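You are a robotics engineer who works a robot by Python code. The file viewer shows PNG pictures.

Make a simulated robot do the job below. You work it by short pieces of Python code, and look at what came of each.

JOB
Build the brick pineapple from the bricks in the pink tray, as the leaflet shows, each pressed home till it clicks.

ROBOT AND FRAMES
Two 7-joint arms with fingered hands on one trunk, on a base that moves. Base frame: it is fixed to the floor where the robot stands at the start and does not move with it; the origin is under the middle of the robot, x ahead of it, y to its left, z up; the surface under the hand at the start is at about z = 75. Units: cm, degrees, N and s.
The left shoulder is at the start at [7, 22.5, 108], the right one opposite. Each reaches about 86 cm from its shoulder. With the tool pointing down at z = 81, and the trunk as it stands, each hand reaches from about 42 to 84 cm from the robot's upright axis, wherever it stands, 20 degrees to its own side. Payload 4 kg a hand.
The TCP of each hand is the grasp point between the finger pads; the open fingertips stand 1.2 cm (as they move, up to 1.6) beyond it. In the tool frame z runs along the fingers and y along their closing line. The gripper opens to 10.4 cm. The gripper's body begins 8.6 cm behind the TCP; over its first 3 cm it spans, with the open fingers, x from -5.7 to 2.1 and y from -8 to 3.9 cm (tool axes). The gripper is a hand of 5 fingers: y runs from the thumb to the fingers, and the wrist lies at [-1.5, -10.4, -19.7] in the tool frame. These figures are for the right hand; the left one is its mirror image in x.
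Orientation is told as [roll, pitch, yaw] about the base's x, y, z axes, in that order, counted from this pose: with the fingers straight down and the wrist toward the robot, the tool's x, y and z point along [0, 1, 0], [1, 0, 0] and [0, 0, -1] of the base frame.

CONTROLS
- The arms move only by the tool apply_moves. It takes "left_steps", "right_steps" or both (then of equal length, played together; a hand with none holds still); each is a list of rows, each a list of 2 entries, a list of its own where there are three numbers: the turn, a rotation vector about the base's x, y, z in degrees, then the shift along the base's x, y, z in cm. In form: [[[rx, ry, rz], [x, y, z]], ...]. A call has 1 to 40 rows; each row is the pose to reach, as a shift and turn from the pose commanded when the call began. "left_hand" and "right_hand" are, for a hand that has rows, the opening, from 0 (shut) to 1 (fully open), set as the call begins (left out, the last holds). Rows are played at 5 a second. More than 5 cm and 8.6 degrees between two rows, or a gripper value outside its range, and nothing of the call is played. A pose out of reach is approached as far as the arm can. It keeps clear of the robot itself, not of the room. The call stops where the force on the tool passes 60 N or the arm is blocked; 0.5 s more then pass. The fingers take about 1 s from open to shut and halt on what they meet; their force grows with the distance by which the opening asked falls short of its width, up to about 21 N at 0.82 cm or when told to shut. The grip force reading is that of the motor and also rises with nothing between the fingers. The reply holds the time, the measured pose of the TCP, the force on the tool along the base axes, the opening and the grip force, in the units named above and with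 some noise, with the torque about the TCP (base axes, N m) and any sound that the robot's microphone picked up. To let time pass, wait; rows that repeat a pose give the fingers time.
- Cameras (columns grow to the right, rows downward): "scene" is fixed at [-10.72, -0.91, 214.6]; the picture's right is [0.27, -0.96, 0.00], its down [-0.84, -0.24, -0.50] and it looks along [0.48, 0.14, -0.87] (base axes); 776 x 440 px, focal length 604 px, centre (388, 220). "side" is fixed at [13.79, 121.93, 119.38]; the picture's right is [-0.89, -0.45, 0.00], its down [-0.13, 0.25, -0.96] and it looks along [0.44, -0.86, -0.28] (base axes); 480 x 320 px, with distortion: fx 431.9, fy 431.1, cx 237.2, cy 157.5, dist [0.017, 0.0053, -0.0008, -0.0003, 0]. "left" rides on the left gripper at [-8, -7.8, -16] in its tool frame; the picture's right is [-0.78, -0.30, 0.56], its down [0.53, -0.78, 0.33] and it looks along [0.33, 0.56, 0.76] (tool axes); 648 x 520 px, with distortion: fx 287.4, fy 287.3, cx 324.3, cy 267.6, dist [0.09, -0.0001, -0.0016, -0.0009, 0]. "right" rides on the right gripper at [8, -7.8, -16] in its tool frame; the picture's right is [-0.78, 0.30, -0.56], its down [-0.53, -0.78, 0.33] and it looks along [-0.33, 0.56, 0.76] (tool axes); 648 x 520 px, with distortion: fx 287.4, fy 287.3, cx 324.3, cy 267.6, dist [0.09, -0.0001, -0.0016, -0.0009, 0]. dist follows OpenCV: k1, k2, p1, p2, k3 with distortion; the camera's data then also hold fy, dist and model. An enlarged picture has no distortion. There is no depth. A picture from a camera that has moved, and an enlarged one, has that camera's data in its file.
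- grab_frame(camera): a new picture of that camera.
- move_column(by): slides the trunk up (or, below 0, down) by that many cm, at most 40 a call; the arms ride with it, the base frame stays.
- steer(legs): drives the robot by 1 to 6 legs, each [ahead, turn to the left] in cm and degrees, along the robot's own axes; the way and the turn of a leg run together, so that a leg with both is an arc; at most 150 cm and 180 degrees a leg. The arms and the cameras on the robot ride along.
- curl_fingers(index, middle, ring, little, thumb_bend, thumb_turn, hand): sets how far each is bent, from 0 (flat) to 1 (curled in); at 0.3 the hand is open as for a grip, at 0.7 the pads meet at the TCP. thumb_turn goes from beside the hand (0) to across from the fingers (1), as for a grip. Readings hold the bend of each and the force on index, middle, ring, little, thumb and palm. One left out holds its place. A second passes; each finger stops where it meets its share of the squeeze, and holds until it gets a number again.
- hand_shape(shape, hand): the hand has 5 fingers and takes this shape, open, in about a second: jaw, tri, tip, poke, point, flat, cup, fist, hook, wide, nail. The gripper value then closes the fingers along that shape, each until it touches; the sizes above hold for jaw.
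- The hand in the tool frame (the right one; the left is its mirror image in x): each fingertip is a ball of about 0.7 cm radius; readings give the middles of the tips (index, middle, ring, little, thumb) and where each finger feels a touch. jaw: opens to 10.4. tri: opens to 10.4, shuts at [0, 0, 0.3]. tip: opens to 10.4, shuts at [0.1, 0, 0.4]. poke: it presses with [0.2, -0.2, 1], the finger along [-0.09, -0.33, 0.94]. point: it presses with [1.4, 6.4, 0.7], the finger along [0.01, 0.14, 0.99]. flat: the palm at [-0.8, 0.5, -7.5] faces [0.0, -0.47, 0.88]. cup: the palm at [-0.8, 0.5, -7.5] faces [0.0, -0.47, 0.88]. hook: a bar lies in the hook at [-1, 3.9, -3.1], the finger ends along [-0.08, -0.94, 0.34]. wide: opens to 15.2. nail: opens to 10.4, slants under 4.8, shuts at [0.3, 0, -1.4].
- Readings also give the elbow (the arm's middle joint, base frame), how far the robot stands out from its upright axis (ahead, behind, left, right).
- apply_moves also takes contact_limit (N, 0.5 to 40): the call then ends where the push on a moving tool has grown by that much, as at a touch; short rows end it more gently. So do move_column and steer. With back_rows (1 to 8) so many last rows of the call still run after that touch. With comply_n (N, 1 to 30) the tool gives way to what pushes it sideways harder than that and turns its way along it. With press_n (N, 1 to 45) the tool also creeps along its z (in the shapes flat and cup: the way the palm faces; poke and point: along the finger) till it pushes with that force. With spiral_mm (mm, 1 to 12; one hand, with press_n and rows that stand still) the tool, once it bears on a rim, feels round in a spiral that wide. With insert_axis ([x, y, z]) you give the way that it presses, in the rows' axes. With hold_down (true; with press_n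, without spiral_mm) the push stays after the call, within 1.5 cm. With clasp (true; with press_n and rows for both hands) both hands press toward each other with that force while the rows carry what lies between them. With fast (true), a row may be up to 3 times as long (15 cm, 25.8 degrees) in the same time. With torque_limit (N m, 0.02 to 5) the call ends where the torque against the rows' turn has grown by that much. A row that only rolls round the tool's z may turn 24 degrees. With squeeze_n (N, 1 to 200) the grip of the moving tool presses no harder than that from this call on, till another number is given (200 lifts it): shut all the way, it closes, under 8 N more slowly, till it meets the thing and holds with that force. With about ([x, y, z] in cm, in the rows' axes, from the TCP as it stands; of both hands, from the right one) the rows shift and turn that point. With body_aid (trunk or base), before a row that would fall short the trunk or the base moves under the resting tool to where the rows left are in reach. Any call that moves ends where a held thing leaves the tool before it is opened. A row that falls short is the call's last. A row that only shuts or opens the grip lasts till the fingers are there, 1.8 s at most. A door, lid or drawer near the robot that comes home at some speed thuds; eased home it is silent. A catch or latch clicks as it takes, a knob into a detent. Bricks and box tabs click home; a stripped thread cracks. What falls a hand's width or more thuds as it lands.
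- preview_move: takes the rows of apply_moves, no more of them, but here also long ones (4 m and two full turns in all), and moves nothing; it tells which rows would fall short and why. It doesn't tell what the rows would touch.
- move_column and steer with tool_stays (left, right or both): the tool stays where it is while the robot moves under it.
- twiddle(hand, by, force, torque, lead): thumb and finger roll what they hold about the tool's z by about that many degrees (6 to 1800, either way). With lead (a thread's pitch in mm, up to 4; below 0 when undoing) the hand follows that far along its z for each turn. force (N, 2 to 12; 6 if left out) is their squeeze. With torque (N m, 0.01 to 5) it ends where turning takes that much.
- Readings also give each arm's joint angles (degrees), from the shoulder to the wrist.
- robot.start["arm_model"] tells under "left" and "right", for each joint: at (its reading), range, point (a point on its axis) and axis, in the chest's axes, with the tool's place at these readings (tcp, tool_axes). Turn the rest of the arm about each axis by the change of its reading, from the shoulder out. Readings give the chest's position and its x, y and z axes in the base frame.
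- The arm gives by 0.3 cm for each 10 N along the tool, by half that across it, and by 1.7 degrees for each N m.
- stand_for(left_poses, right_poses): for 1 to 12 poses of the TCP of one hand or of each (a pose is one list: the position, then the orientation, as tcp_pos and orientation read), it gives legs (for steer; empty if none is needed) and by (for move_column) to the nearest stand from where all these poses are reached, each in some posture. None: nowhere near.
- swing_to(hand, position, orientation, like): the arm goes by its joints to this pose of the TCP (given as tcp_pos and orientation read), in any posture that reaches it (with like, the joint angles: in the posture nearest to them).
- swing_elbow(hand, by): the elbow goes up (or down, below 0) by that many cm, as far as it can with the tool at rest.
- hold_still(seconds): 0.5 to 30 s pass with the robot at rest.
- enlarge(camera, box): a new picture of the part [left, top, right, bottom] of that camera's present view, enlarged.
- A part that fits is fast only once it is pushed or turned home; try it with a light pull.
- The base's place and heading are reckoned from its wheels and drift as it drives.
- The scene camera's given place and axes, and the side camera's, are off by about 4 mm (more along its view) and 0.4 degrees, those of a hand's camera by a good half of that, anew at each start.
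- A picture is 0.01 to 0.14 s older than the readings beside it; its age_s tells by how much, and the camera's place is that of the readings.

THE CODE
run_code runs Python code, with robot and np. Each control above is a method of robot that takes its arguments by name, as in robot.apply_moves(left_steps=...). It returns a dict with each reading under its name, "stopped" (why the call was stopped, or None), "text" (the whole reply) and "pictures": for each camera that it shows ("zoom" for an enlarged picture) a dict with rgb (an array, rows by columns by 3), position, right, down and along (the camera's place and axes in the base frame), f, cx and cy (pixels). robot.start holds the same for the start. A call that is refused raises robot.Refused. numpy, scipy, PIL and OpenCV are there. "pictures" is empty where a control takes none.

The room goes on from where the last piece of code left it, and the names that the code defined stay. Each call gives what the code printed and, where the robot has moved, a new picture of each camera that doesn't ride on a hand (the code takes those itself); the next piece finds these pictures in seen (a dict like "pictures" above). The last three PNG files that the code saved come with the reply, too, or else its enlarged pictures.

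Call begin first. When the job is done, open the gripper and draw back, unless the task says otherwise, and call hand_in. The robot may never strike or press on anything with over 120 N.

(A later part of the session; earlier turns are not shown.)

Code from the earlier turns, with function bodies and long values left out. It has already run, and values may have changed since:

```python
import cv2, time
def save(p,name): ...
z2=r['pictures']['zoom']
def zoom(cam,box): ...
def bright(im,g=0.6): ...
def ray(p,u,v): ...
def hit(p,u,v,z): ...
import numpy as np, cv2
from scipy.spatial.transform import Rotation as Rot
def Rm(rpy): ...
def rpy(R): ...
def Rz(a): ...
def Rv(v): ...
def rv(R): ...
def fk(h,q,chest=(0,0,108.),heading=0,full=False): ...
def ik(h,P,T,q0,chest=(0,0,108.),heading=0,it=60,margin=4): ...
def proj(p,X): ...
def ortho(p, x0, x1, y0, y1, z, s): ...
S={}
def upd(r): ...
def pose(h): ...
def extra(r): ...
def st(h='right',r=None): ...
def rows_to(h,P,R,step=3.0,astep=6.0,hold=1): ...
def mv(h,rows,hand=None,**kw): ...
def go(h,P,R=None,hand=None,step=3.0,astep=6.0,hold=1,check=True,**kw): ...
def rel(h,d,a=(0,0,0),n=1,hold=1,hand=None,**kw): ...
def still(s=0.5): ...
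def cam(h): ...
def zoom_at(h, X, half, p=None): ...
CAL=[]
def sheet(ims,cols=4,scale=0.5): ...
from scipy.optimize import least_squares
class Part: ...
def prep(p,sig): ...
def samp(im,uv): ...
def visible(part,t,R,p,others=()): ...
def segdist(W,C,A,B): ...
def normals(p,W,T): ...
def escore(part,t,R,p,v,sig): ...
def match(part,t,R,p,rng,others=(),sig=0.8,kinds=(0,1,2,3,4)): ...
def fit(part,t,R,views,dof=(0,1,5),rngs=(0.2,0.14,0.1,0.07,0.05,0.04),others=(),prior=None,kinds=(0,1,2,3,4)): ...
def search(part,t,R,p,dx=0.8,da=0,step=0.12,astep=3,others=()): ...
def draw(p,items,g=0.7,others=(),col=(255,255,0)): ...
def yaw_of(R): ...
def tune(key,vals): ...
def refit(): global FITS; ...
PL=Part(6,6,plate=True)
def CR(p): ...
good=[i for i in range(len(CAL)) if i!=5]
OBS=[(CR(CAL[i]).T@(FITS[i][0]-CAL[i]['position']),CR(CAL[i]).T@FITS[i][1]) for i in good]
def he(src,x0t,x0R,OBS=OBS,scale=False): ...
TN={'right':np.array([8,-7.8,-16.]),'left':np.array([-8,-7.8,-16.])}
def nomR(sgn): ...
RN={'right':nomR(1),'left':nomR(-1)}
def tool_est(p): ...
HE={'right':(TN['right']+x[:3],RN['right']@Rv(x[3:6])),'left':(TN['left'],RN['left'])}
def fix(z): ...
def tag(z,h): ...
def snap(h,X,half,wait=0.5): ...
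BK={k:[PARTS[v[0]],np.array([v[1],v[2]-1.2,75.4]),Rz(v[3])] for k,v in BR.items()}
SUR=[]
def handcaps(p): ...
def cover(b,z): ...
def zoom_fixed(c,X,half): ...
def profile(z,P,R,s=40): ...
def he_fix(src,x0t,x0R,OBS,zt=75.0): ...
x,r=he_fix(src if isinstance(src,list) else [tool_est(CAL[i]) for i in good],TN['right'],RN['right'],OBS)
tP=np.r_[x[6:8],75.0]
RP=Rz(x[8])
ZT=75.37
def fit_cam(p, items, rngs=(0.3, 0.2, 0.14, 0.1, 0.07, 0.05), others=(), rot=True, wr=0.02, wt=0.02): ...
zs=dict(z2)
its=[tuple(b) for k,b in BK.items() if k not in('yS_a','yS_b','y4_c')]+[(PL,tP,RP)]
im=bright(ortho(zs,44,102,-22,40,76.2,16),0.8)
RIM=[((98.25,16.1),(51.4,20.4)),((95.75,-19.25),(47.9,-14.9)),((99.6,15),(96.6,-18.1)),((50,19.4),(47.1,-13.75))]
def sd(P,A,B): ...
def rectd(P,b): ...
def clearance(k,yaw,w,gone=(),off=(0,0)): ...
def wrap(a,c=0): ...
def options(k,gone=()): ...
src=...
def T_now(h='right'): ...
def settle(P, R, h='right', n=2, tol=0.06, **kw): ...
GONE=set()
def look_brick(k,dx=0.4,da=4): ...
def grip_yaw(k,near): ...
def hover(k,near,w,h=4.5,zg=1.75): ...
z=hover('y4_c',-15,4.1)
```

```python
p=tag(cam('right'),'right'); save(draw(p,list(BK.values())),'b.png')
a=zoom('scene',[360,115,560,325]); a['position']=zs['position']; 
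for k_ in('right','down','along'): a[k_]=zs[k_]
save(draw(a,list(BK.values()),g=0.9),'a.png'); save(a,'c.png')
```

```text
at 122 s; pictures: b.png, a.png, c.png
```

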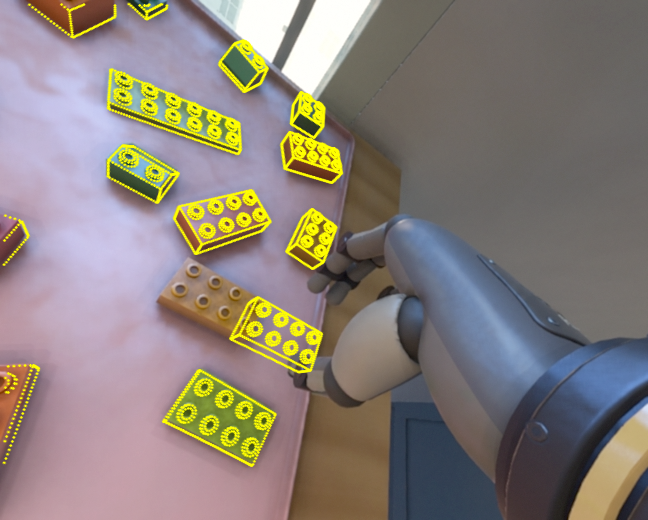

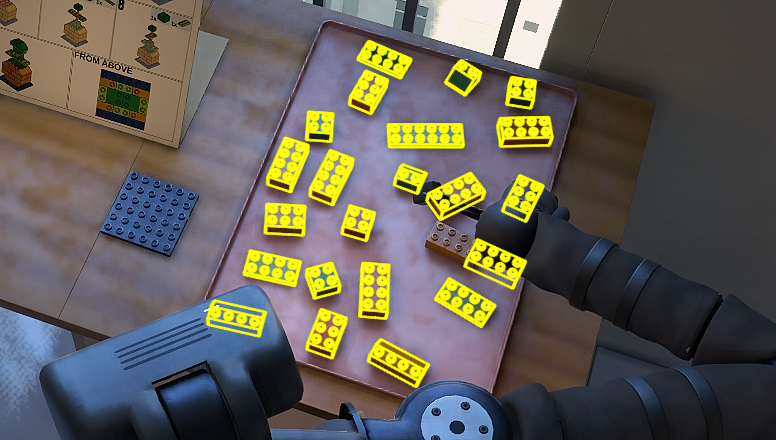

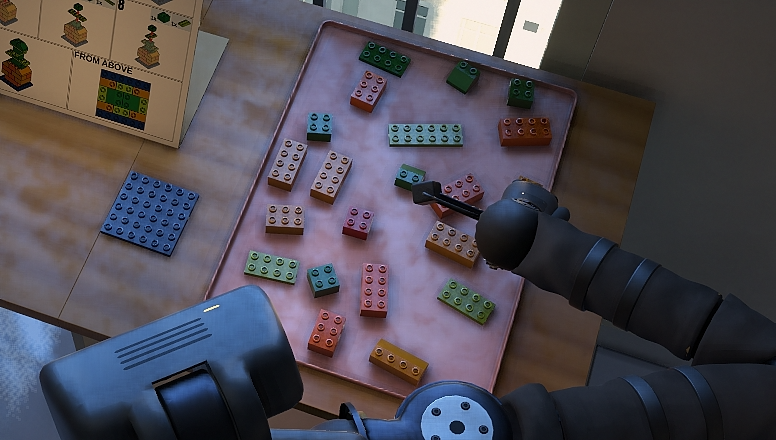

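```python
b=BK['y4_c']; b[1]=hit(p,212,297,ZT+1.92); b[1][2]=ZT; print(b[1])
z=look_brick('y4_c',dx=0.8,da=8)
z=hover('y4_c',-15,4.1); save(draw(z,[tuple(BK['y4_c'])]),'a.png'); st()
print([(o[0],o[1],float(o[2]),o[3]) for o in options('y4_c')])
```

```text
[69.129 -6.926 75.37 ]
y4_c seen [69.197 -7.502 75.37 ] 75.64 q 0.94 moved [ 0.068 -0.575  0.   ]
q [82.2, 84.4, -95.0, 133.9, 43.0, -83.9, 96.9] elbow [49.9, -36.13, 106.21]
y4_c seen [69.178 -7.554 75.37 ] 75.63 q 0.93 moved [-0.019 -0.052  0.   ]
r pos [69.18, -7.61, 81.61] ori [0.4, -0.4, -14.0] F [0.6, -0.6, -0.6] w 4.04 ff [0.0, 0.1, 0.0, 0.1, 0.1, 0.0] stop: None []
[('along', 76, 1.72, 'o4_b'), ('across', -14, 0.95, 'o4_b')]
at 125 s; pictures: scene, side, a.png
```

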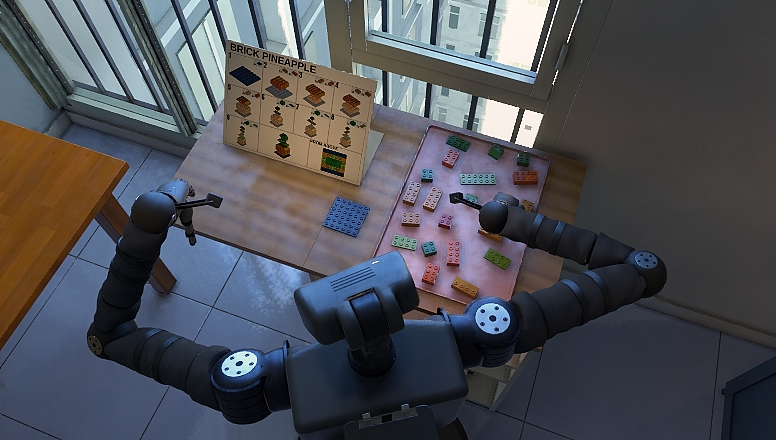

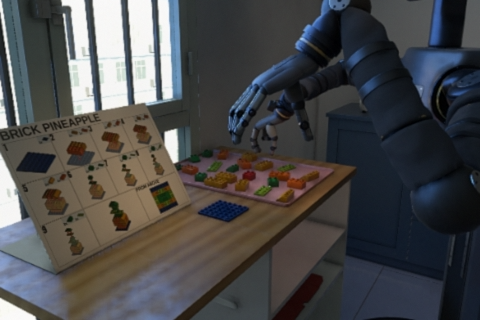

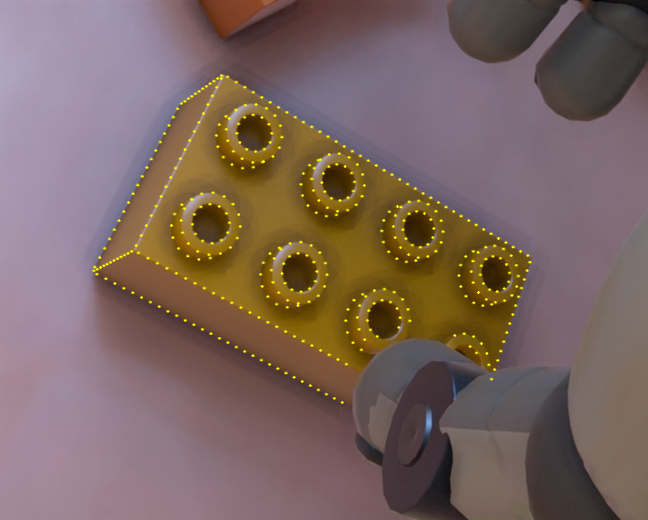

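```python
src='''
HELD={}
def descend(k,near,zg=1.75,off=(0,0)):
    t=BK[k][1]; y=grip_yaw(k,near); R=Rm([0,0,y]); P=np.array([t[0],t[1],ZT+zg])+R@np.array([off[0],off[1],0])
    p,r=T_now(); d=P+[0,0,2.2]-p; rel('right',d,rv(R@r.T),n=3,hold=2)
    p,r=T_now(); d=P-p
    rr=rel('right',d,rv(R@r.T),n=6,hold=2,contact_limit=3)
    if rr['stopped']: st(); raise RuntimeError('touched on the way down')
    p,r=T_now(); print('at',p-P,rpy(r)-[0,0,y])
def in_hand(k,dof=range(6),init=None,srch=0.25):
    part=BK[k][0]; P,R=T_now(); th,Rh=init or HELD['rel']
    z=snap('right',P+R@th+[0,0,1],max(part.a+1.0,3.2)); z['caps']=handcaps(z); P,R=z['T']
    t,Rb=P+R@th,R@Rh
    if srch: t,Rb=search(part,t,Rb,z,dx=srch,da=3,step=0.05,astep=1)
    t,Rb,q=fit(part,t,Rb,[z],dof=dof,rngs=(0.16,0.12,0.1,0.07,0.05,0.04),prior=np.array([0.01,0.01,0.05,0.002,0.002,0.001]))
    HELD['rel']=(R.T@(t-P),R.T@Rb); HELD['k']=k
    print('in hand',HELD['rel'][0],'world tilt/yaw',Rot.from_matrix(Rb).as_euler('xyz',degrees=True),'q',round(q,2))
    return z,(part,t,Rb)
def grip(k,sq=15,lift=3):
    P,R=T_now(); HELD['rel']=(R.T@(BK[k][1]-P),R.T@BK[k][2]); print('expected',HELD['rel'][0])
    rel('right',[0,0,0],hand=0,hold=2,squeeze_n=sq); still(0.5); st(); print(S['right_fingertips'],S['right_gripper_force'])
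    rel('right',[0,0,lift],n=4); still(); st(); GONE.add(k)
    return in_hand(k)
'''
open('lib7.py','w').write(src); exec(src)
descend('y4_c',-15)
z,it=grip('y4_c'); save(draw(z,[it]),'a.png')
```

```text
at [-0.028 -0.082  0.062] [-0.046  0.255 -0.082]
expected [0.088 0.014 1.812]
r pos [69.22, -7.65, 77.37] ori [0.1, -0.2, -14.5] F [2.2, -0.8, 5.6] w 1.75 ff [6.3, 5.1, 0.1, 0.0, 11.9, 0.1] stop: None []
[[0.91, 1.38, 0.43], [-0.85, 1.59, 0.4], [-2.42, -0.68, -5.82], [-3.57, -0.8, -6.52], [-0.11, -2.14, 0.33]] 15.1
r pos [69.19, -7.61, 80.15] ori [0.1, 0.1, -14.5] F [-0.1, 0.2, -0.4] w 1.71 ff [7.9, 7.2, 0.0, 0.0, 15.1, 0.0] stop: None []
in hand [ 0.199 -0.326  1.866] world tilt/yaw [ 3.429  0.029 79.282] q 0.79
at 132 s; pictures: scene, side, a.png
```

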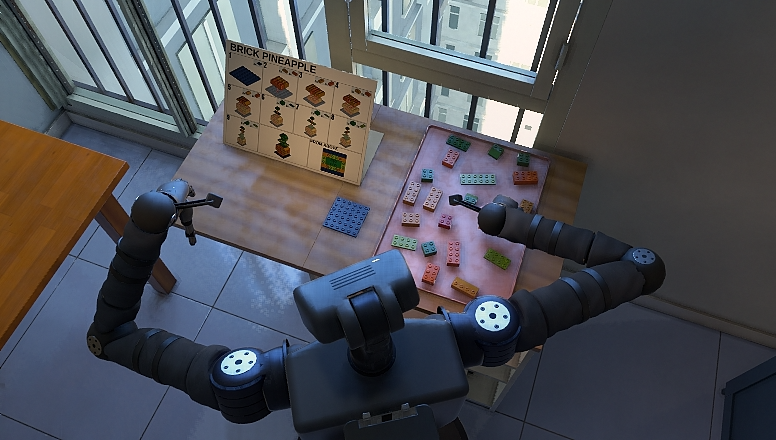

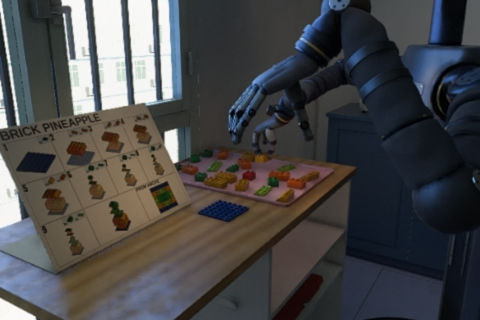

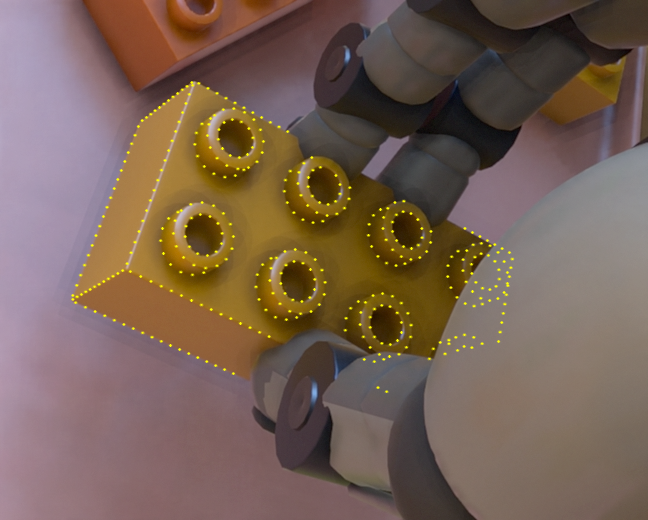

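```python
P,R=T_now(); z1=zoom_fixed('side',P,5)
rel('right',[0,0,0],hand=0,hold=4,squeeze_n=8); still(1); st(); print(S['right_fingertips'],S['right_gripper_force'])
z,it=in_hand('y4_c'); save(draw(z,[it]),'a.png')
z2_=zoom_fixed('side',P,5); save(bright(sheet([z1,z2_],2,1.5)),'b.png')
```

```text
r pos [69.18, -7.61, 80.14] ori [0.1, 0.1, -14.5] F [-0.1, 0.5, -0.2] w 1.63 ff [5.2, 4.0, 0.0, 0.1, 9.2, 0.0] stop: None []
[[0.93, 1.42, 0.48], [-0.89, 1.59, 0.43], [-2.49, -0.35, -6.58], [-3.69, -0.64, -7.11], [-0.15, -2.07, 0.27]] 8.3
in hand [ 0.127 -0.35   1.899] world tilt/yaw [ 3.814  1.19  78.378] q 0.81
at 135 s; pictures: scene, side, a.png, b.png
```

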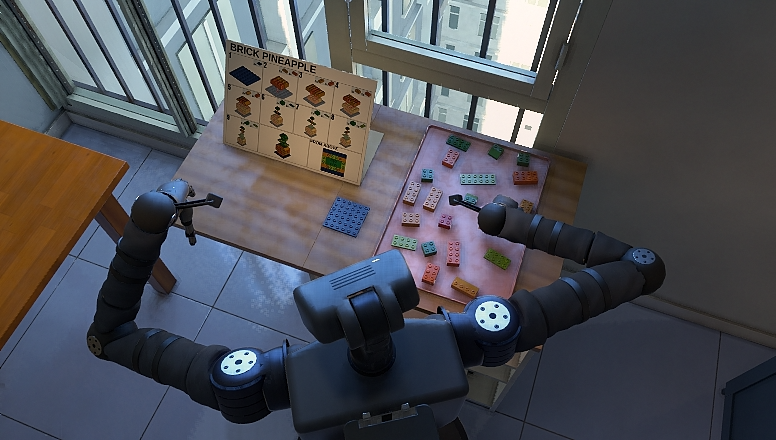

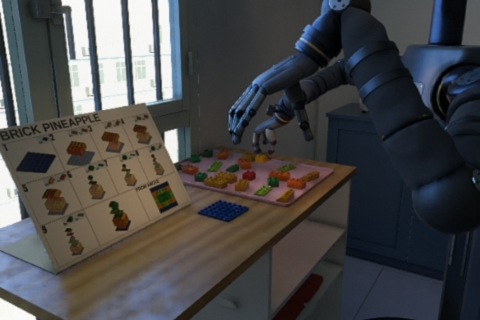

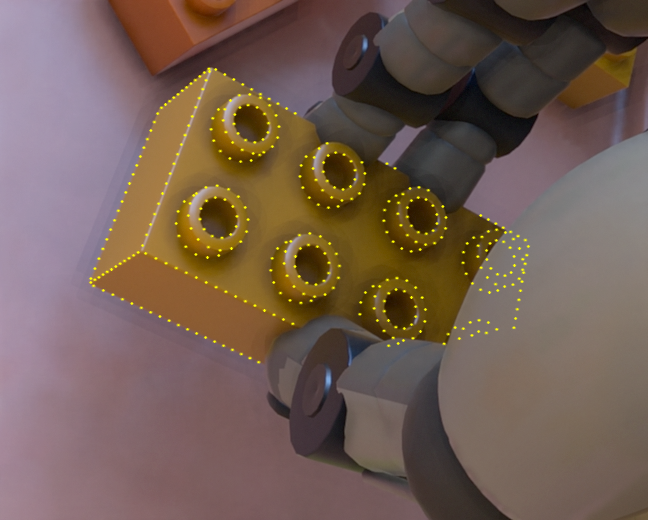

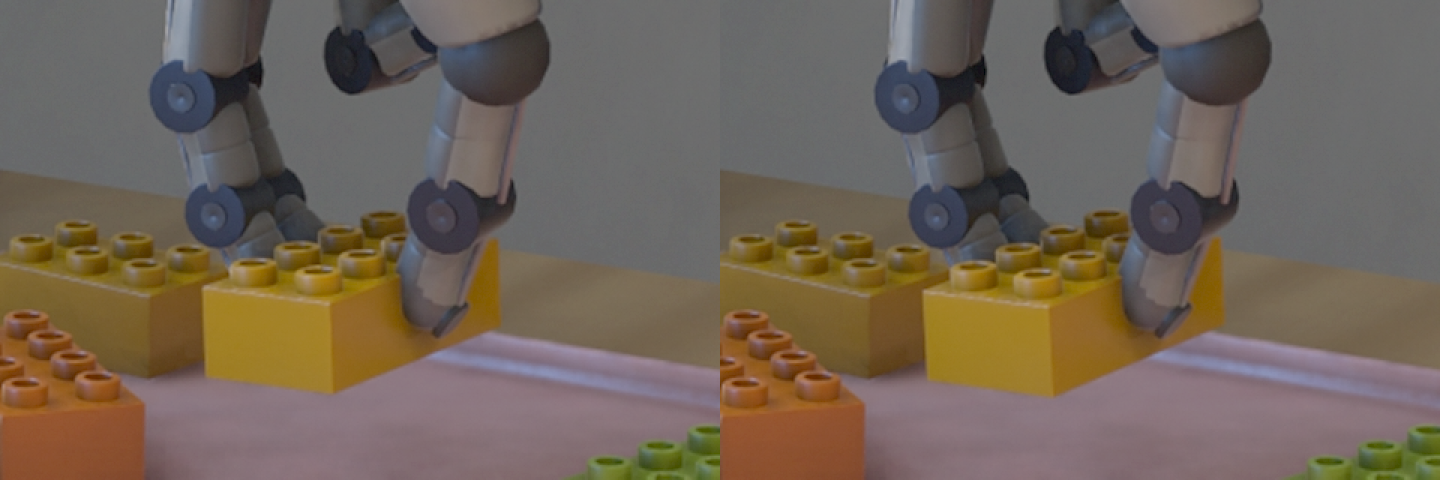

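```python
rel('right',[0,0,-2.3],n=3); r=rel('right',[0,0,-0.9],n=9,contact_limit=2); st()
rel('right',[0,0,0],hand=4.2/10.4,hold=4); still(); st(); print(S['right_fingertips'])
GONE.discard('y4_c'); z=look_brick('y4_c',dx=0.6,da=6)
t=BK['y4_c'][1]; y=grip_yaw('y4_c',-15); print(settle([t[0],t[1],ZT+1.75],Rm([0,0,y]))[0])
ims=[]
for sq in (2,4,7,10,15):
    rel('right',[0,0,0],hand=0,hold=4,squeeze_n=sq); still(1); print(sq,S['right_width'],S['right_finger forces'],S['right_gripper_force'],S['right_mean force'],[S['right_fingertips'][i] for i in(0,1,4)])
    ims.append(zoom_fixed('side',T_now()[0],4))
save(bright(sheet(ims,3,1)),'a.png')
```

```text
r pos [69.12, -7.61, 77.11] ori [0.0, 0.0, -14.5] F [1.7, -1.4, 4.5] w 1.63 ff [3.7, 2.7, 0.0, 0.0, 6.7, 0.0] stop: None ["right joints allow a turn about the tool's z of: [80.0, -250.0]"]
r pos [69.18, -7.6, 77.1] ori [0.1, 0.2, -14.5] F [-0.2, 0.1, -0.4] w 3.84 ff [0.0, 0.0, 0.0, 0.2, 0.0, 0.1] stop: None []
[[0.94, 2.76, 0.52], [-0.92, 2.79, 0.46], [-2.53, -0.7, -5.6], [-3.57, -0.78, -6.2], [-0.04, -2.88, 0.26]]
y4_c seen [69.039 -7.375 75.37 ] 79.46 q 0.86 moved [-0.139  0.179  0.   ]
[69.024 -7.412 77.01 ]
2 1.83 [1.5, 0.6, 0.1, 0.1, 2.4, 0.0] 1.7 [1.87, -0.28, 5.7] [[1.02, 1.4, 0.57], [-0.79, 1.68, 0.47], [-0.06, -2.21, 0.28]]
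4 1.56 [0.0, 0.1, 0.1, 0.0, 0.0, 0.1] 3.9 [1.88, -0.34, 5.55] [[1.02, 1.4, 0.57], [-0.9, 1.72, 0.39], [-0.08, -2.18, 0.4]]
7 1.77 [0.0, 0.0, 0.0, 0.1, 0.0, 0.0] 7.1 [1.26, 0.04, 3.8] [[0.93, 1.38, 0.39], [-0.75, 1.58, 0.44], [-0.09, -2.13, 0.21]]
10 1.69 [0.0, 0.0, 0.1, 0.0, 0.0, 0.0] 10.1 [0.96, -0.46, 3.08] [[1.0, 1.38, 0.54], [-0.91, 1.61, 0.27], [-0.09, -2.13, 0.21]]
15 1.41 [0.1, 0.0, 0.0, 0.0, 0.0, 0.0] 15.2 [1.03, -0.51, 2.51] [[0.86, 1.4, 0.49], [-0.89, 1.54, 0.42], [-0.09, -2.08, 0.34]]
at 154 s; pictures: scene, side, a.png
```

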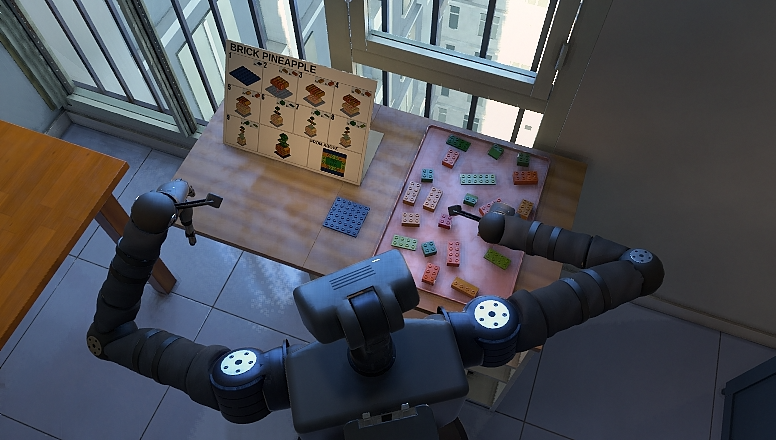

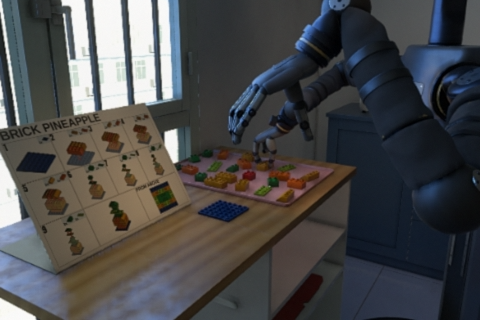

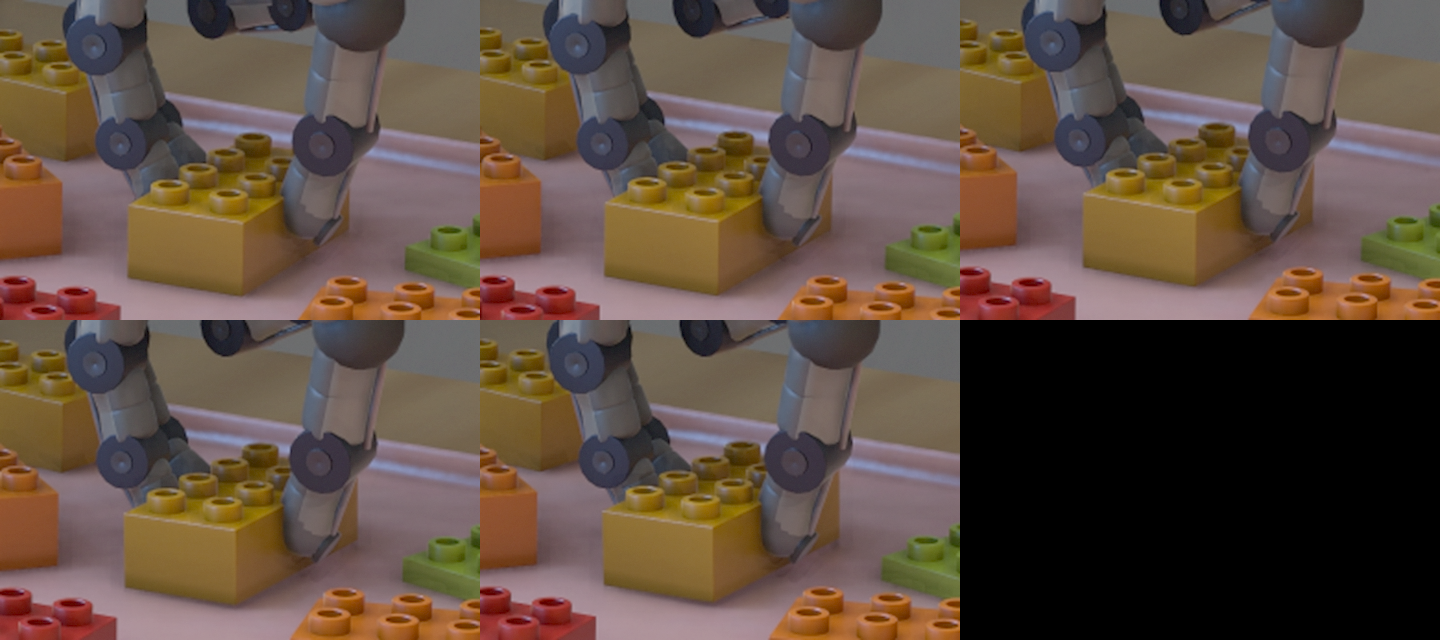

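```python
for i in range(4):
    r=still(0.5); print('\n'.join(l for l in r['text'].split('\n') if l.startswith('right') and not 'joint' in l and 'elbow' not in l)); print()
z,it=in_hand('y4_c',init=(T_now()[1].T@(BK['y4_c'][1]-T_now()[0]),T_now()[1].T@BK['y4_c'][2]),srch=0.4); save(draw(z,[it]),'a.png'); save(bright(z['rgb']),'b.png')
```

```text
right_tcp_pos: [68.91, -7.32, 77.17]
right_orientation: [0.0, 0.0, -10.7]
right_contact_force: [1.8, 0.7, 4.5]
right_mean force: [0.94, -0.35, 2.66]
right_wrist_torque: [-0.02, -0.07, 0.0]
right_width: 1.41
right_gripper_force: 15.3
right_shape: tri
right_bend: [0.64, 0.64, 1.0, 1.0, 0.66, 1.0]
right_finger forces: [7.9, 5.8, 0.1, 0.0, 14.2, 0.0]
right_fingertips: [[0.86, 1.4, 0.49], [-0.89, 1.54, 0.42], [-2.44, -0.39, -6.6], [-3.8, -0.47, -7.0], [-0.09, -2.08, 0.34]]
right_touch: [[0.83, 1.34, 0.51], [-0.85, 1.31, 0.69], -, -, [-0.1, -1.9, 0.47]]

right_tcp_pos: [68.91, -7.32, 77.17]
right_orientation: [0.0, 0.0, -10.7]
right_contact_force: [1.5, -0.9, 1.1]
right_mean force: [0.83, -0.15, 2.32]
right_wrist_torque: [-0.02, 0.1, 0.05]
right_width: 1.41
right_gripper_force: 15.1
right_shape: tri
right_bend: [0.64, 0.64, 1.0, 1.0, 0.66, 1.0]
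right_finger forces: [0.0, 0.0, 0.1, 0.1, 0.1, 0.0]
right_fingertips: [[0.86, 1.4, 0.49], [-0.89, 1.54, 0.42], [-2.44, -0.39, -6.6], [-3.8, -0.47, -7.0], [-0.09, -2.08, 0.34]]

right_tcp_pos: [68.91, -7.32, 77.17]
right_orientation: [0.0, 0.0, -10.7]
right_contact_force: [1.7, -0.2, 3.7]
right_mean force: [0.85, 0.02, 2.48]
right_wrist_torque: [-0.02, -0.22, -0.01]
right_width: 1.41
right_gripper_force: 15.0
right_shape: tri
right_bend: [0.64, 0.64, 1.0, 1.0, 0.66, 1.0]
right_finger forces: [8.0, 5.5, 0.0, 0.0, 13.9, 0.1]
right_fingertips: [[0.86, 1.4, 0.49], [-0.89, 1.54, 0.42], [-2.44, -0.39, -6.6], [-3.8, -0.47, -7.0], [-0.09, -2.08, 0.34]]
right_touch: [[0.85, 1.21, 0.43], [-1.07, 1.25, 0.61], -, -, [-0.12, -1.92, 0.48]]

right_tcp_pos: [68.91, -7.32, 77.17]
right_orientation: [0.0, 0.0, -10.7]
right_contact_force: [0.6, -0.5, 1.0]
right_mean force: [1.05, -0.48, 2.63]
right_wrist_torque: [0.0, 0.06, 0.03]
right_width: 1.41
right_gripper_force: 15.5
right_shape: tri
right_bend: [0.64, 0.64, 1.0, 1.0, 0.66, 1.0]
right_finger forces: [0.0, 0.0, 0.0, 0.0, 0.0, 0.0]
right_fingertips: [[0.86, 1.4, 0.49], [-0.89, 1.54, 0.42], [-2.44, -0.39, -6.6], [-3.8, -0.47, -7.0], [-0.09, -2.08, 0.34]]

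in hand [-0.157 -0.346  1.674] world tilt/yaw [ 2.01   0.364 82.596] q 0.79
at 156 s; pictures: scene, side, a.png, b.png
```

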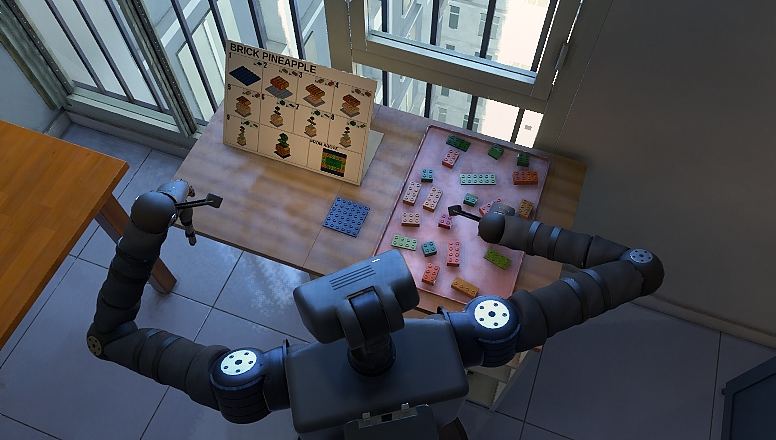

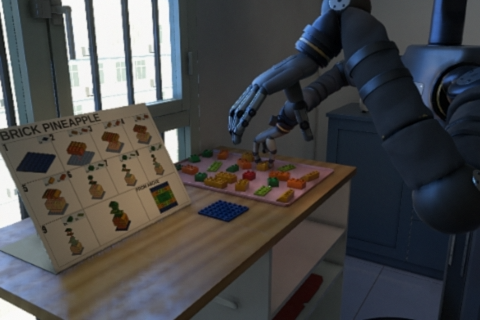

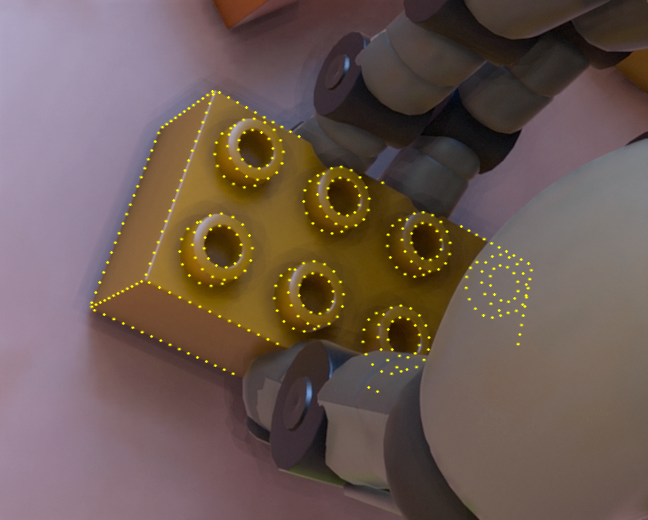

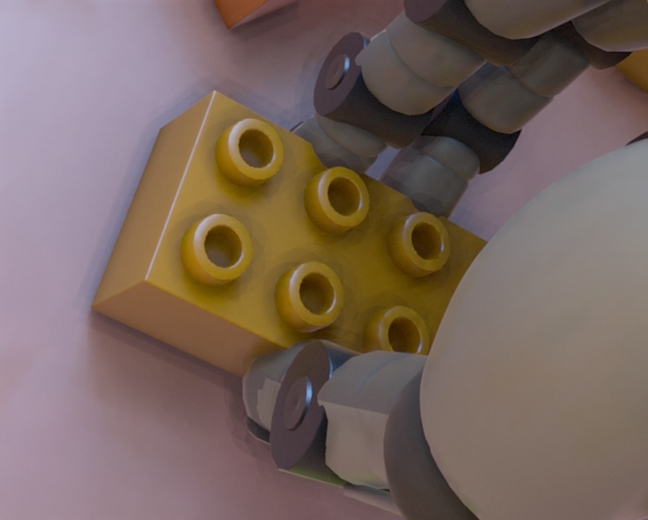

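```python
rel('right',[0,0,3],n=4); GONE.add('y4_c')
z,it=in_hand('y4_c'); st(); still(3); z,it=in_hand('y4_c'); st()
go('right',[69,-7,86],-10); go('right',[64,20,86],-8)
Rt=RP@Rz(90); tt=tP+RP@np.array([1.6,0,0.64])
def tool_for(tt,Rt):
    th,Rh=HELD['rel']; R=Rt@Rh.T; return tt-R@th,R
P,R=tool_for(tt+[0,0,3],Rt); print(P,rpy(R))
go('right',P+[0,0,3],R); go('right',P,R); z,it=in_hand('y4_c'); st()
z=snap('right',tt+[0,0,1],7); save(draw(z,[it,(PL,tP,RP)]),'a.png')
s=zoom_fixed('side',tt+[0,0,1],6); save(draw(s,[it,(PL,tP,RP)]),'b.png')
```

```text
in hand [-0.157 -0.331  1.683] world tilt/yaw [ 2.567  0.229 82.4  ] q 0.78
r pos [69.07, -7.37, 80.01] ori [0.0, 0.1, -10.7] F [-1.1, 0.9, -0.3] w 1.4 ff [8.9, 6.6, 0.0, 0.0, 15.6, 0.0] stop: None []
in hand [-0.153 -0.333  1.675] world tilt/yaw [ 2.533  0.254 82.403] q 0.77
r pos [69.07, -7.37, 79.99] ori [0.0, 0.1, -10.7] F [-0.2, 0.2, -0.6] w 1.4 ff [8.9, 6.7, 0.0, 0.0, 15.6, 0.0] stop: None []
[66.137 30.368 80.329] [ 0.44  -2.406 -9.778]
in hand [-0.14  -0.347  1.665] world tilt/yaw [ 0.468 -0.09  83.252] q 0.77
r pos [66.07, 30.4, 80.36] ori [0.5, -2.4, -9.7] F [-0.4, 0.0, 0.3] w 1.4 ff [9.1, 6.7, 0.1, 0.0, 15.7, 0.0] stop: None []
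at 168 s; pictures: scene, side, a.png, b.png
```

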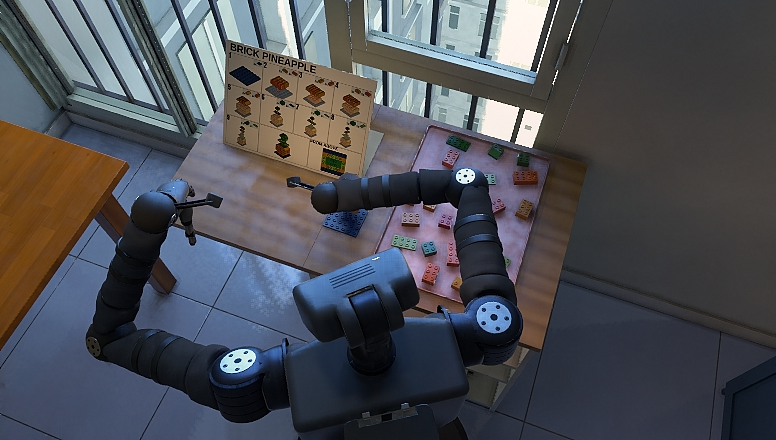

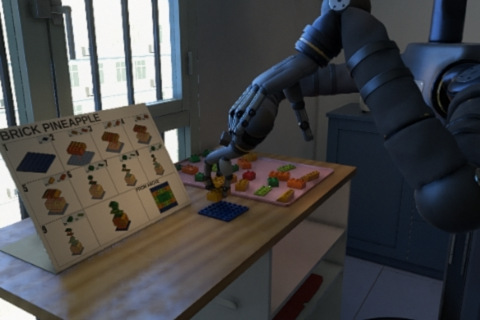

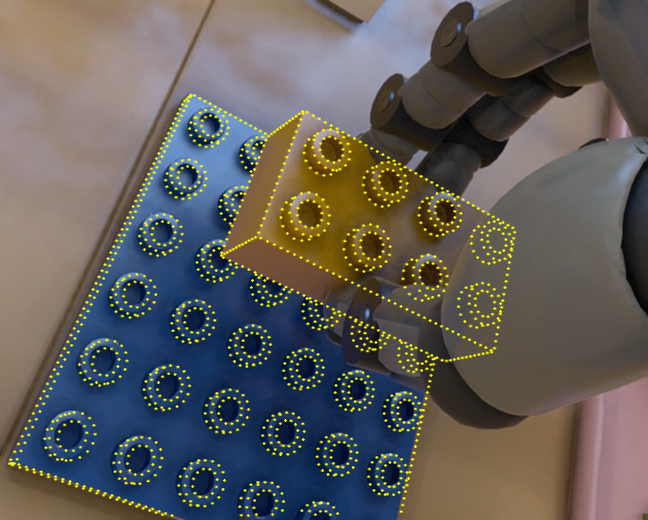

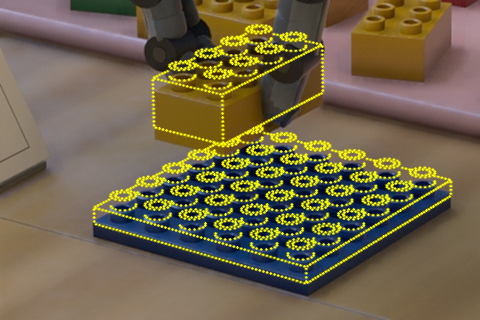

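```python
src='''
def handcaps(p):
    P,R=p['T']; ft=p['ft']
    W=lambda v:P+R@np.array(v,float)
    ip=ft[4]+[0,-0.9,-1.45]
    caps=[(W(ft[4]),W(ip),0.95),(W(ip),W([0,-4.1,-4.6]),1.1),(W([0,-4.0,-5.6]),W([0,-3,-10]),2.0),(W([0,-4,-11]),W([0,1,-11]),2.6)]
    for i in ((0,1) if ft[1][2]>-2 else (0,)): caps.append((W(ft[i]+[0,0.2,0]),W(ft[i]+[0,1.2,-1.0]),0.7)); caps.append((W(ft[i]+[0,1.2,-1.0]),W(ft[i]+[0,1.5,-3.4]),0.8)); caps.append((W(ft[i]+[0,1.5,-3.4]),W([ft[i][0],3,-7]),0.9))
    return caps
class Multi:
    def __init__(s,items):
        s.items=items; X=[];T=[];K=[]
        for i,(p,t,R) in enumerate(items):
            W=p.X@R.T+t; keep=np.ones(len(W),bool)
            for j,(o,to,Ro) in enumerate(items):
                if j!=i:
                    L=(W-to)@Ro; keep&=~((np.abs(L[:,0])<o.a-0.03)&(np.abs(L[:,1])<o.b-0.03)&(L[:,2]>-0.02)&(L[:,2]<o.H-0.02))
            X.append(W[keep]); T.append(p.T[keep]@R.T); K.append(p.K[keep])
        s.X,s.T,s.K=np.vstack(X),np.vstack(T),np.concatenate(K)
    def blocks(s,X,C):
        b=np.zeros(len(X),bool)
        for p,t,R in s.items:
            m=np.where(~b)[0]; b[m]|=p.blocks((X[m]-t)@R,R.T@(C-t))
        return b
BUILT=[(PL,np.zeros(3),np.eye(3))]
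ST={'t':tP.copy(),'R':RP.copy(),'m':Multi(BUILT)}
def add_built(part,loc,yaw):
    BUILT.append((part,np.array(loc,float),Rz(yaw))); ST['m']=Multi(BUILT)
def target(loc,yaw): return ST['t']+ST['R']@np.array(loc,float),ST['R']@Rz(yaw)
FIX={}
def fzoom(c,X,half):
    p=dict(robot.start['pictures'][c]); p.update(FIX.get(c,{})); z=zoom_at(c,X,half,p); z.update(FIX.get(c,{})); return z
def stru(): return (ST['m'],ST['t'],ST['R'])
'''
open('lib8.py','w').write(src); exec(src)
s=zoom_fixed('side',[66,14,77],15)
s['position']=s['position']+np.array([0,0,0.55])
its=[tuple(BK[k]) for k in BK if k not in GONE]
s1=zoom_fixed('side',tt+[0,0,1],6); s1['position']=s1['position']+np.array([0,0,0.55])
print(fit_cam(s1,[(PL,tP,RP),it],rngs=(0.25,0.2,0.2,0.14,0.1,0.07,0.05),wr=0.5,wt=0.05))
FIX['side']={k:s1[k] for k in('position','right','down','along')}
print(FIX['side'])
s.update(FIX['side'])
save(draw(s1,[it,(PL,tP,RP)]),'b.png'); save(cv2.resize(draw(s,its+[it,(PL,tP,RP)]),None,fx=2,fy=2),'a.png')
```

```text
(array([ 0.229, -0.477, -0.256, -0.151,  0.098, -0.592]), 0.5687113647170708)
{'position': array([ 15.042, 122.091, 119.519]), 'right': array([-0.896, -0.444,  0.003]), 'down': array([-0.125,  0.246, -0.961]), 'along': array([ 0.426, -0.862, -0.275])}
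at 168 s; pictures: b.png, a.png
```

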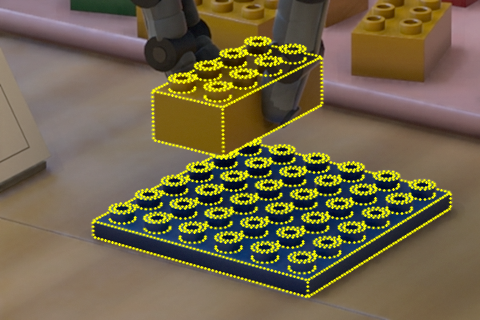

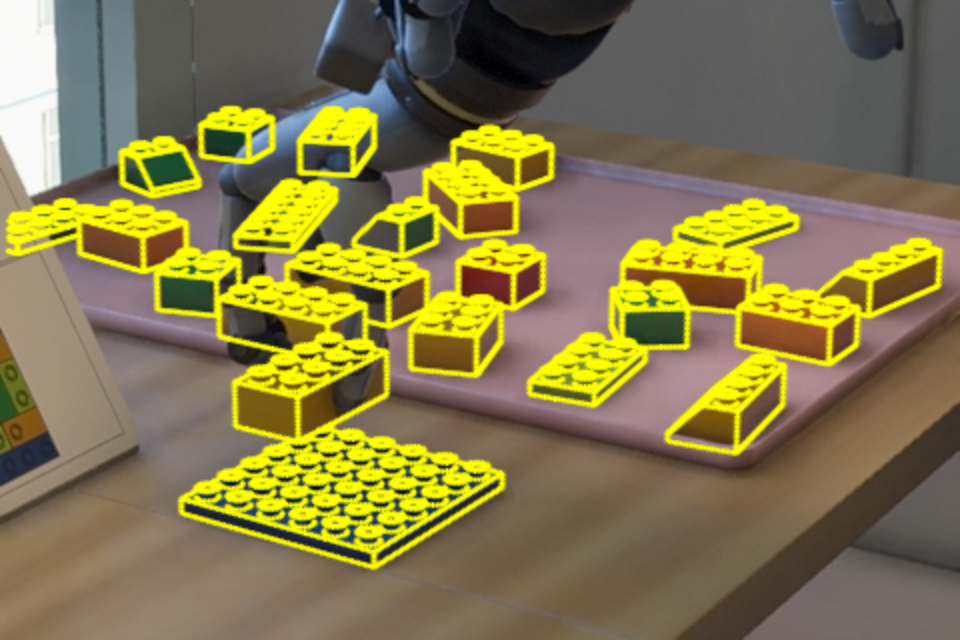

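```python
src='''
def measure(loc,yaw,half=5.2,side=True,srch=0,verbose=True,extra_views=()):
    part=BK[HELD['k']][0]; tt,Rt=target(loc,yaw)
    z=snap('right',tt+[0,0,0.6],half); z['caps']=handcaps(z); P,R=z['T']; th,Rh=HELD['rel']
    t,Rb=P+R@th,R@Rh
    if srch: t,Rb=search(part,t,Rb,z,dx=srch,da=3,step=0.05,astep=1)
    t,Rb,q0=fit(part,t,Rb,[z],dof=range(6),rngs=(0.12,0.08,0.06,0.04),prior=np.array([0.02,0.02,0.1,0.004,0.004,0.002]))
    oth=[(part,t,Rb)]
    ts,Rs,qs=fit(*stru(),[z],others=oth,rngs=(0.2,0.14,0.1,0.07,0.05,0.04),prior=np.array([0.01,0.01,0,0,0,0.003]))
    dS=np.r_[ts-ST['t'],yaw_of(Rs)-yaw_of(ST['R'])]
    views=[z]
    # everything is then expressed relative to the build, as it was last known
    C0,M0=z['position'].copy(),CR(z); D=ST['R']@Rs.T
    z['position']=ST['t']+D@(C0-ts); z['right'],z['down'],z['along']=(D@M0).T.copy()
    xc,qc=fit_cam(z,[stru()],rngs=(0.07,0.05,0.04),others=[(part,ST['t']+D@(t-ts),D@Rb)],wr=0.3,wt=0.3)
    D2=CR(z)@M0.T; t=z['position']+D2@(t-C0); Rb=D2@Rb; t1,R1=t.copy(),Rb.copy()
    s=None
    if side:
        s=fzoom('side',tt+[0,0,0.3],6.0); s['caps']=z['caps']
        xs,qsd=fit_cam(s,[stru()],rngs=(0.2,0.14,0.1,0.07,0.05),others=[(part,t,Rb)],wr=0.6,wt=0.06)
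        views.append(s)
        t,Rb,q=fit(part,t,Rb,views,dof=range(6),rngs=(0.12,0.08,0.06,0.05),others=[stru()])
    else: q=q0; xs=np.zeros(6); qsd=0
    # back into the tool frame
    tb=C0+D2.T@(t-z['position']); HELD['rel']=(R.T@(tb-P),R.T@D2.T@Rb)
    e=ST['R'].T@(t-tt); a=ST['R'].T@rv(Rb@Rt.T); e1=ST['R'].T@(t1-tt)
    if verbose: print('err',e,'rot',a,'| hand cam only',e1,ST['R'].T@rv(R1@Rt.T),'| q %.2f %.2f build q %.2f %.2f'%(q0,q,qc,qsd),'build moved',dS,'side',xs[:3],'rel',HELD['rel'][0])
    M=dict(z=z,s=s,it=(part,t,Rb),e=e,a=a,P=P,R=R,tb=tb,dS=dS,q=q,qc=qc,ts=ts,Rs=Rs,D2=D2)
    return M
def show(M,name='a.png'):
    a=draw(M['z'],[M['it'],stru()])
    if M['s'] is not None:
        b=cv2.resize(draw(M['s'],[M['it'],stru()]),(780,520)); a=np.hstack([a,b])
    save(a,name)
def correct(M,h,gain=1.0,**kw):
    # bring the held brick to h cm above its place
    Rs=M['D2'].T@ST['R']; d=Rs@(np.array([0,0,h])-M['e']); a=-(Rs@M['a'])*gain
    n=int(max(1,np.ceil(np.linalg.norm(d)/0.8),np.ceil(np.linalg.norm(a)/3)))
    return rel('right',d,a,n=n,hold=2,about=[float(v) for v in M['tb']-M['P']],**kw)
'''
open('lib9.py','w').write(src); exec(src)
loc,yw=(1.6,0,0.64),90
t0=time.time(); M=measure(loc,yw); print(time.time()-t0)
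correct(M,0.8); M=measure(loc,yw)
correct(M,0.7); M=measure(loc,yw); show(M); st()
```

```text
err [-0.096 -0.022  3.048] rot [0.061 0.416 0.177] | hand cam only [-0.079 -0.039  3.004] [0.095 0.41  0.087] | q 0.87 0.73 build q 0.94 0.64 build moved [ 0.027  0.083  0.    -0.017] side [-0.039  0.032  0.031] rel [-0.121 -0.361  1.617]
5.948726415634155
err [-0.119  0.067  0.738] rot [0.602 0.027 1.362] | hand cam only [-0.109  0.061  0.722] [0.594 0.036 1.472] | q 0.88 0.75 build q 0.92 0.65 build moved [0.01  0.032 0.    0.05 ] side [-0.054  0.067  0.046] rel [-0.125 -0.349  1.633]
err [0.053 0.026 0.681] rot [-0.408  0.089 -0.733] | hand cam only [0.058 0.024 0.675] [-0.379  0.035 -0.678] | q 0.86 0.74 build q 0.91 0.65 build moved [ 0.027  0.066  0.    -0.003] side [-0.049  0.058  0.041] rel [-0.115 -0.352  1.643]
r pos [66.16, 30.36, 77.83] ori [-0.2, -2.8, -11.4] F [0.3, -0.7, -0.3] w 1.39 ff [8.8, 7.4, 0.0, 0.0, 16.3, 0.1] stop: None []
at 172 s; pictures: scene, side, a.png
```

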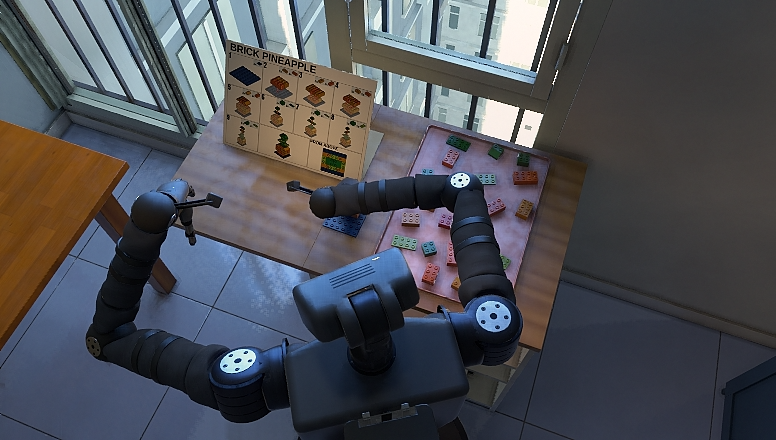

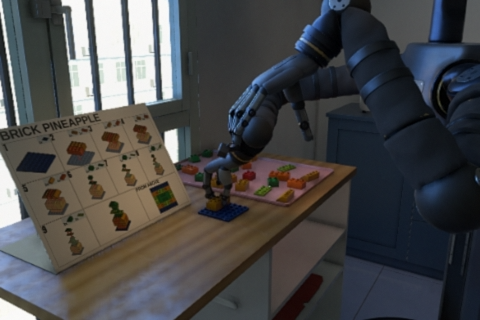

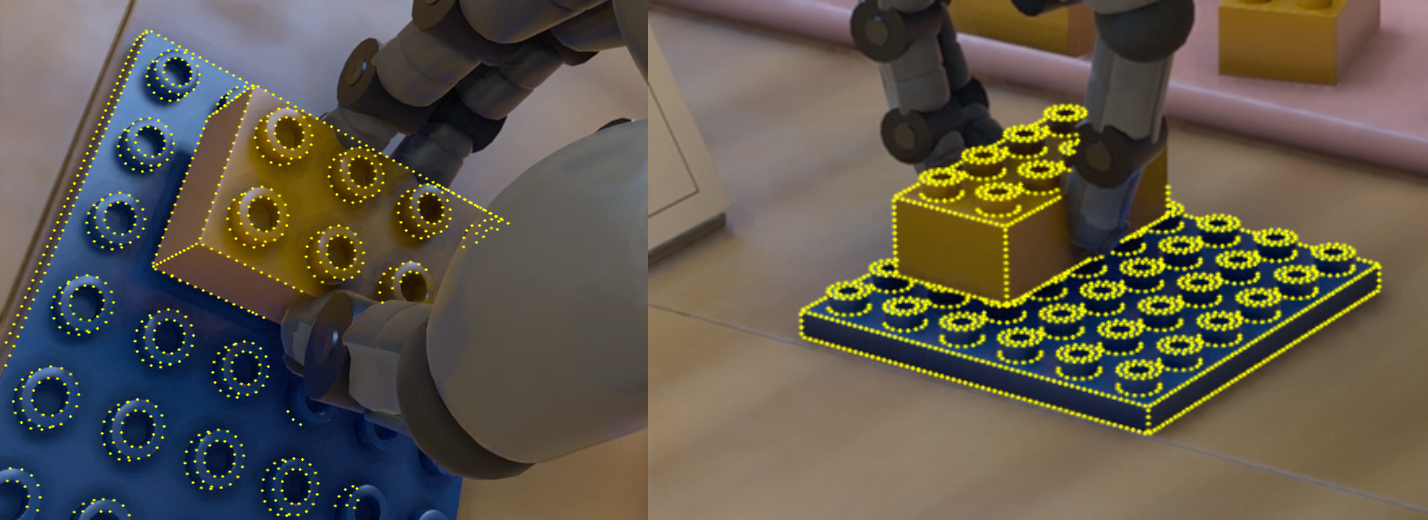

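```python
def align(loc,yw,h,n=5,tol=0.04,atol=0.45,M=None,**kw):
    M=M or measure(loc,yw,**kw)
    for i in range(n):
        if np.linalg.norm(M['e'][:2])<tol and abs(M['a'][2])<atol and np.linalg.norm(M['a'][:2])<0.7 and abs(M['e'][2]-h)<0.15: break
        if M['q']<0.45 or M['qc']<0.55: show(M); raise RuntimeError('poor fit')
        g=0.7 if np.linalg.norm(M['e'][:2])<0.2 else 1
        M2=dict(M); M2['e']=M['e']*[g,g,1]
        r=correct(M2,h,gain=0.65 if np.linalg.norm(M['a'])<2 else 1,contact_limit=3)
        if r['stopped']: print('STOP',r['stopped'])
        M=measure(loc,yw,**kw)
    return M
M=align(loc,yw,0.6,M=M)
r=rel('right',[0,0,-0.7],n=10,contact_limit=3); st()
M=measure(loc,yw); print(S['right_mean force']); show(M)
```

```text
err [-0.032 -0.002  0.661] rot [-0.428  0.019 -0.168] | hand cam only [-0.03  -0.001  0.657] [-0.364  0.042 -0.106] | q 0.89 0.76 build q 0.92 0.65 build moved [-0.013  0.063  0.    -0.022] side [-0.043  0.045  0.035] rel [-0.116 -0.35   1.642]
r pos [66.08, 30.22, 77.73] ori [-0.4, -2.6, -10.9] F [0.2, 0.2, 0.2] w 1.39 ff [9.5, 7.4, 0.0, 0.0, 16.9, 0.0] stop: stopped in row 9 (right hand): the force on the tool changed by as much as was asked; the commanded pose now lies on the row's line, as far along as the tool got ["right joints allow a turn about the tool's z of: [90.0, -90.0]", "stopped in row 9 (right hand): the force on the tool changed by as much as was asked; the commanded pose now lies on the row's line, as far along as the tool got"]
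err [-0.001 -0.     0.352] rot [-0.211  0.093 -0.021] | hand cam only [ 0.007 -0.005  0.339] [-0.211  0.101  0.041] | q 0.87 0.76 build q 0.92 0.65 build moved [ 0.014  0.036  0.    -1.006] side [-0.05  -0.005  0.02 ] rel [-0.076 -0.354  1.638]
[-0.38, -0.67, 0.7]
at 176 s; pictures: scene, side, a.png
```

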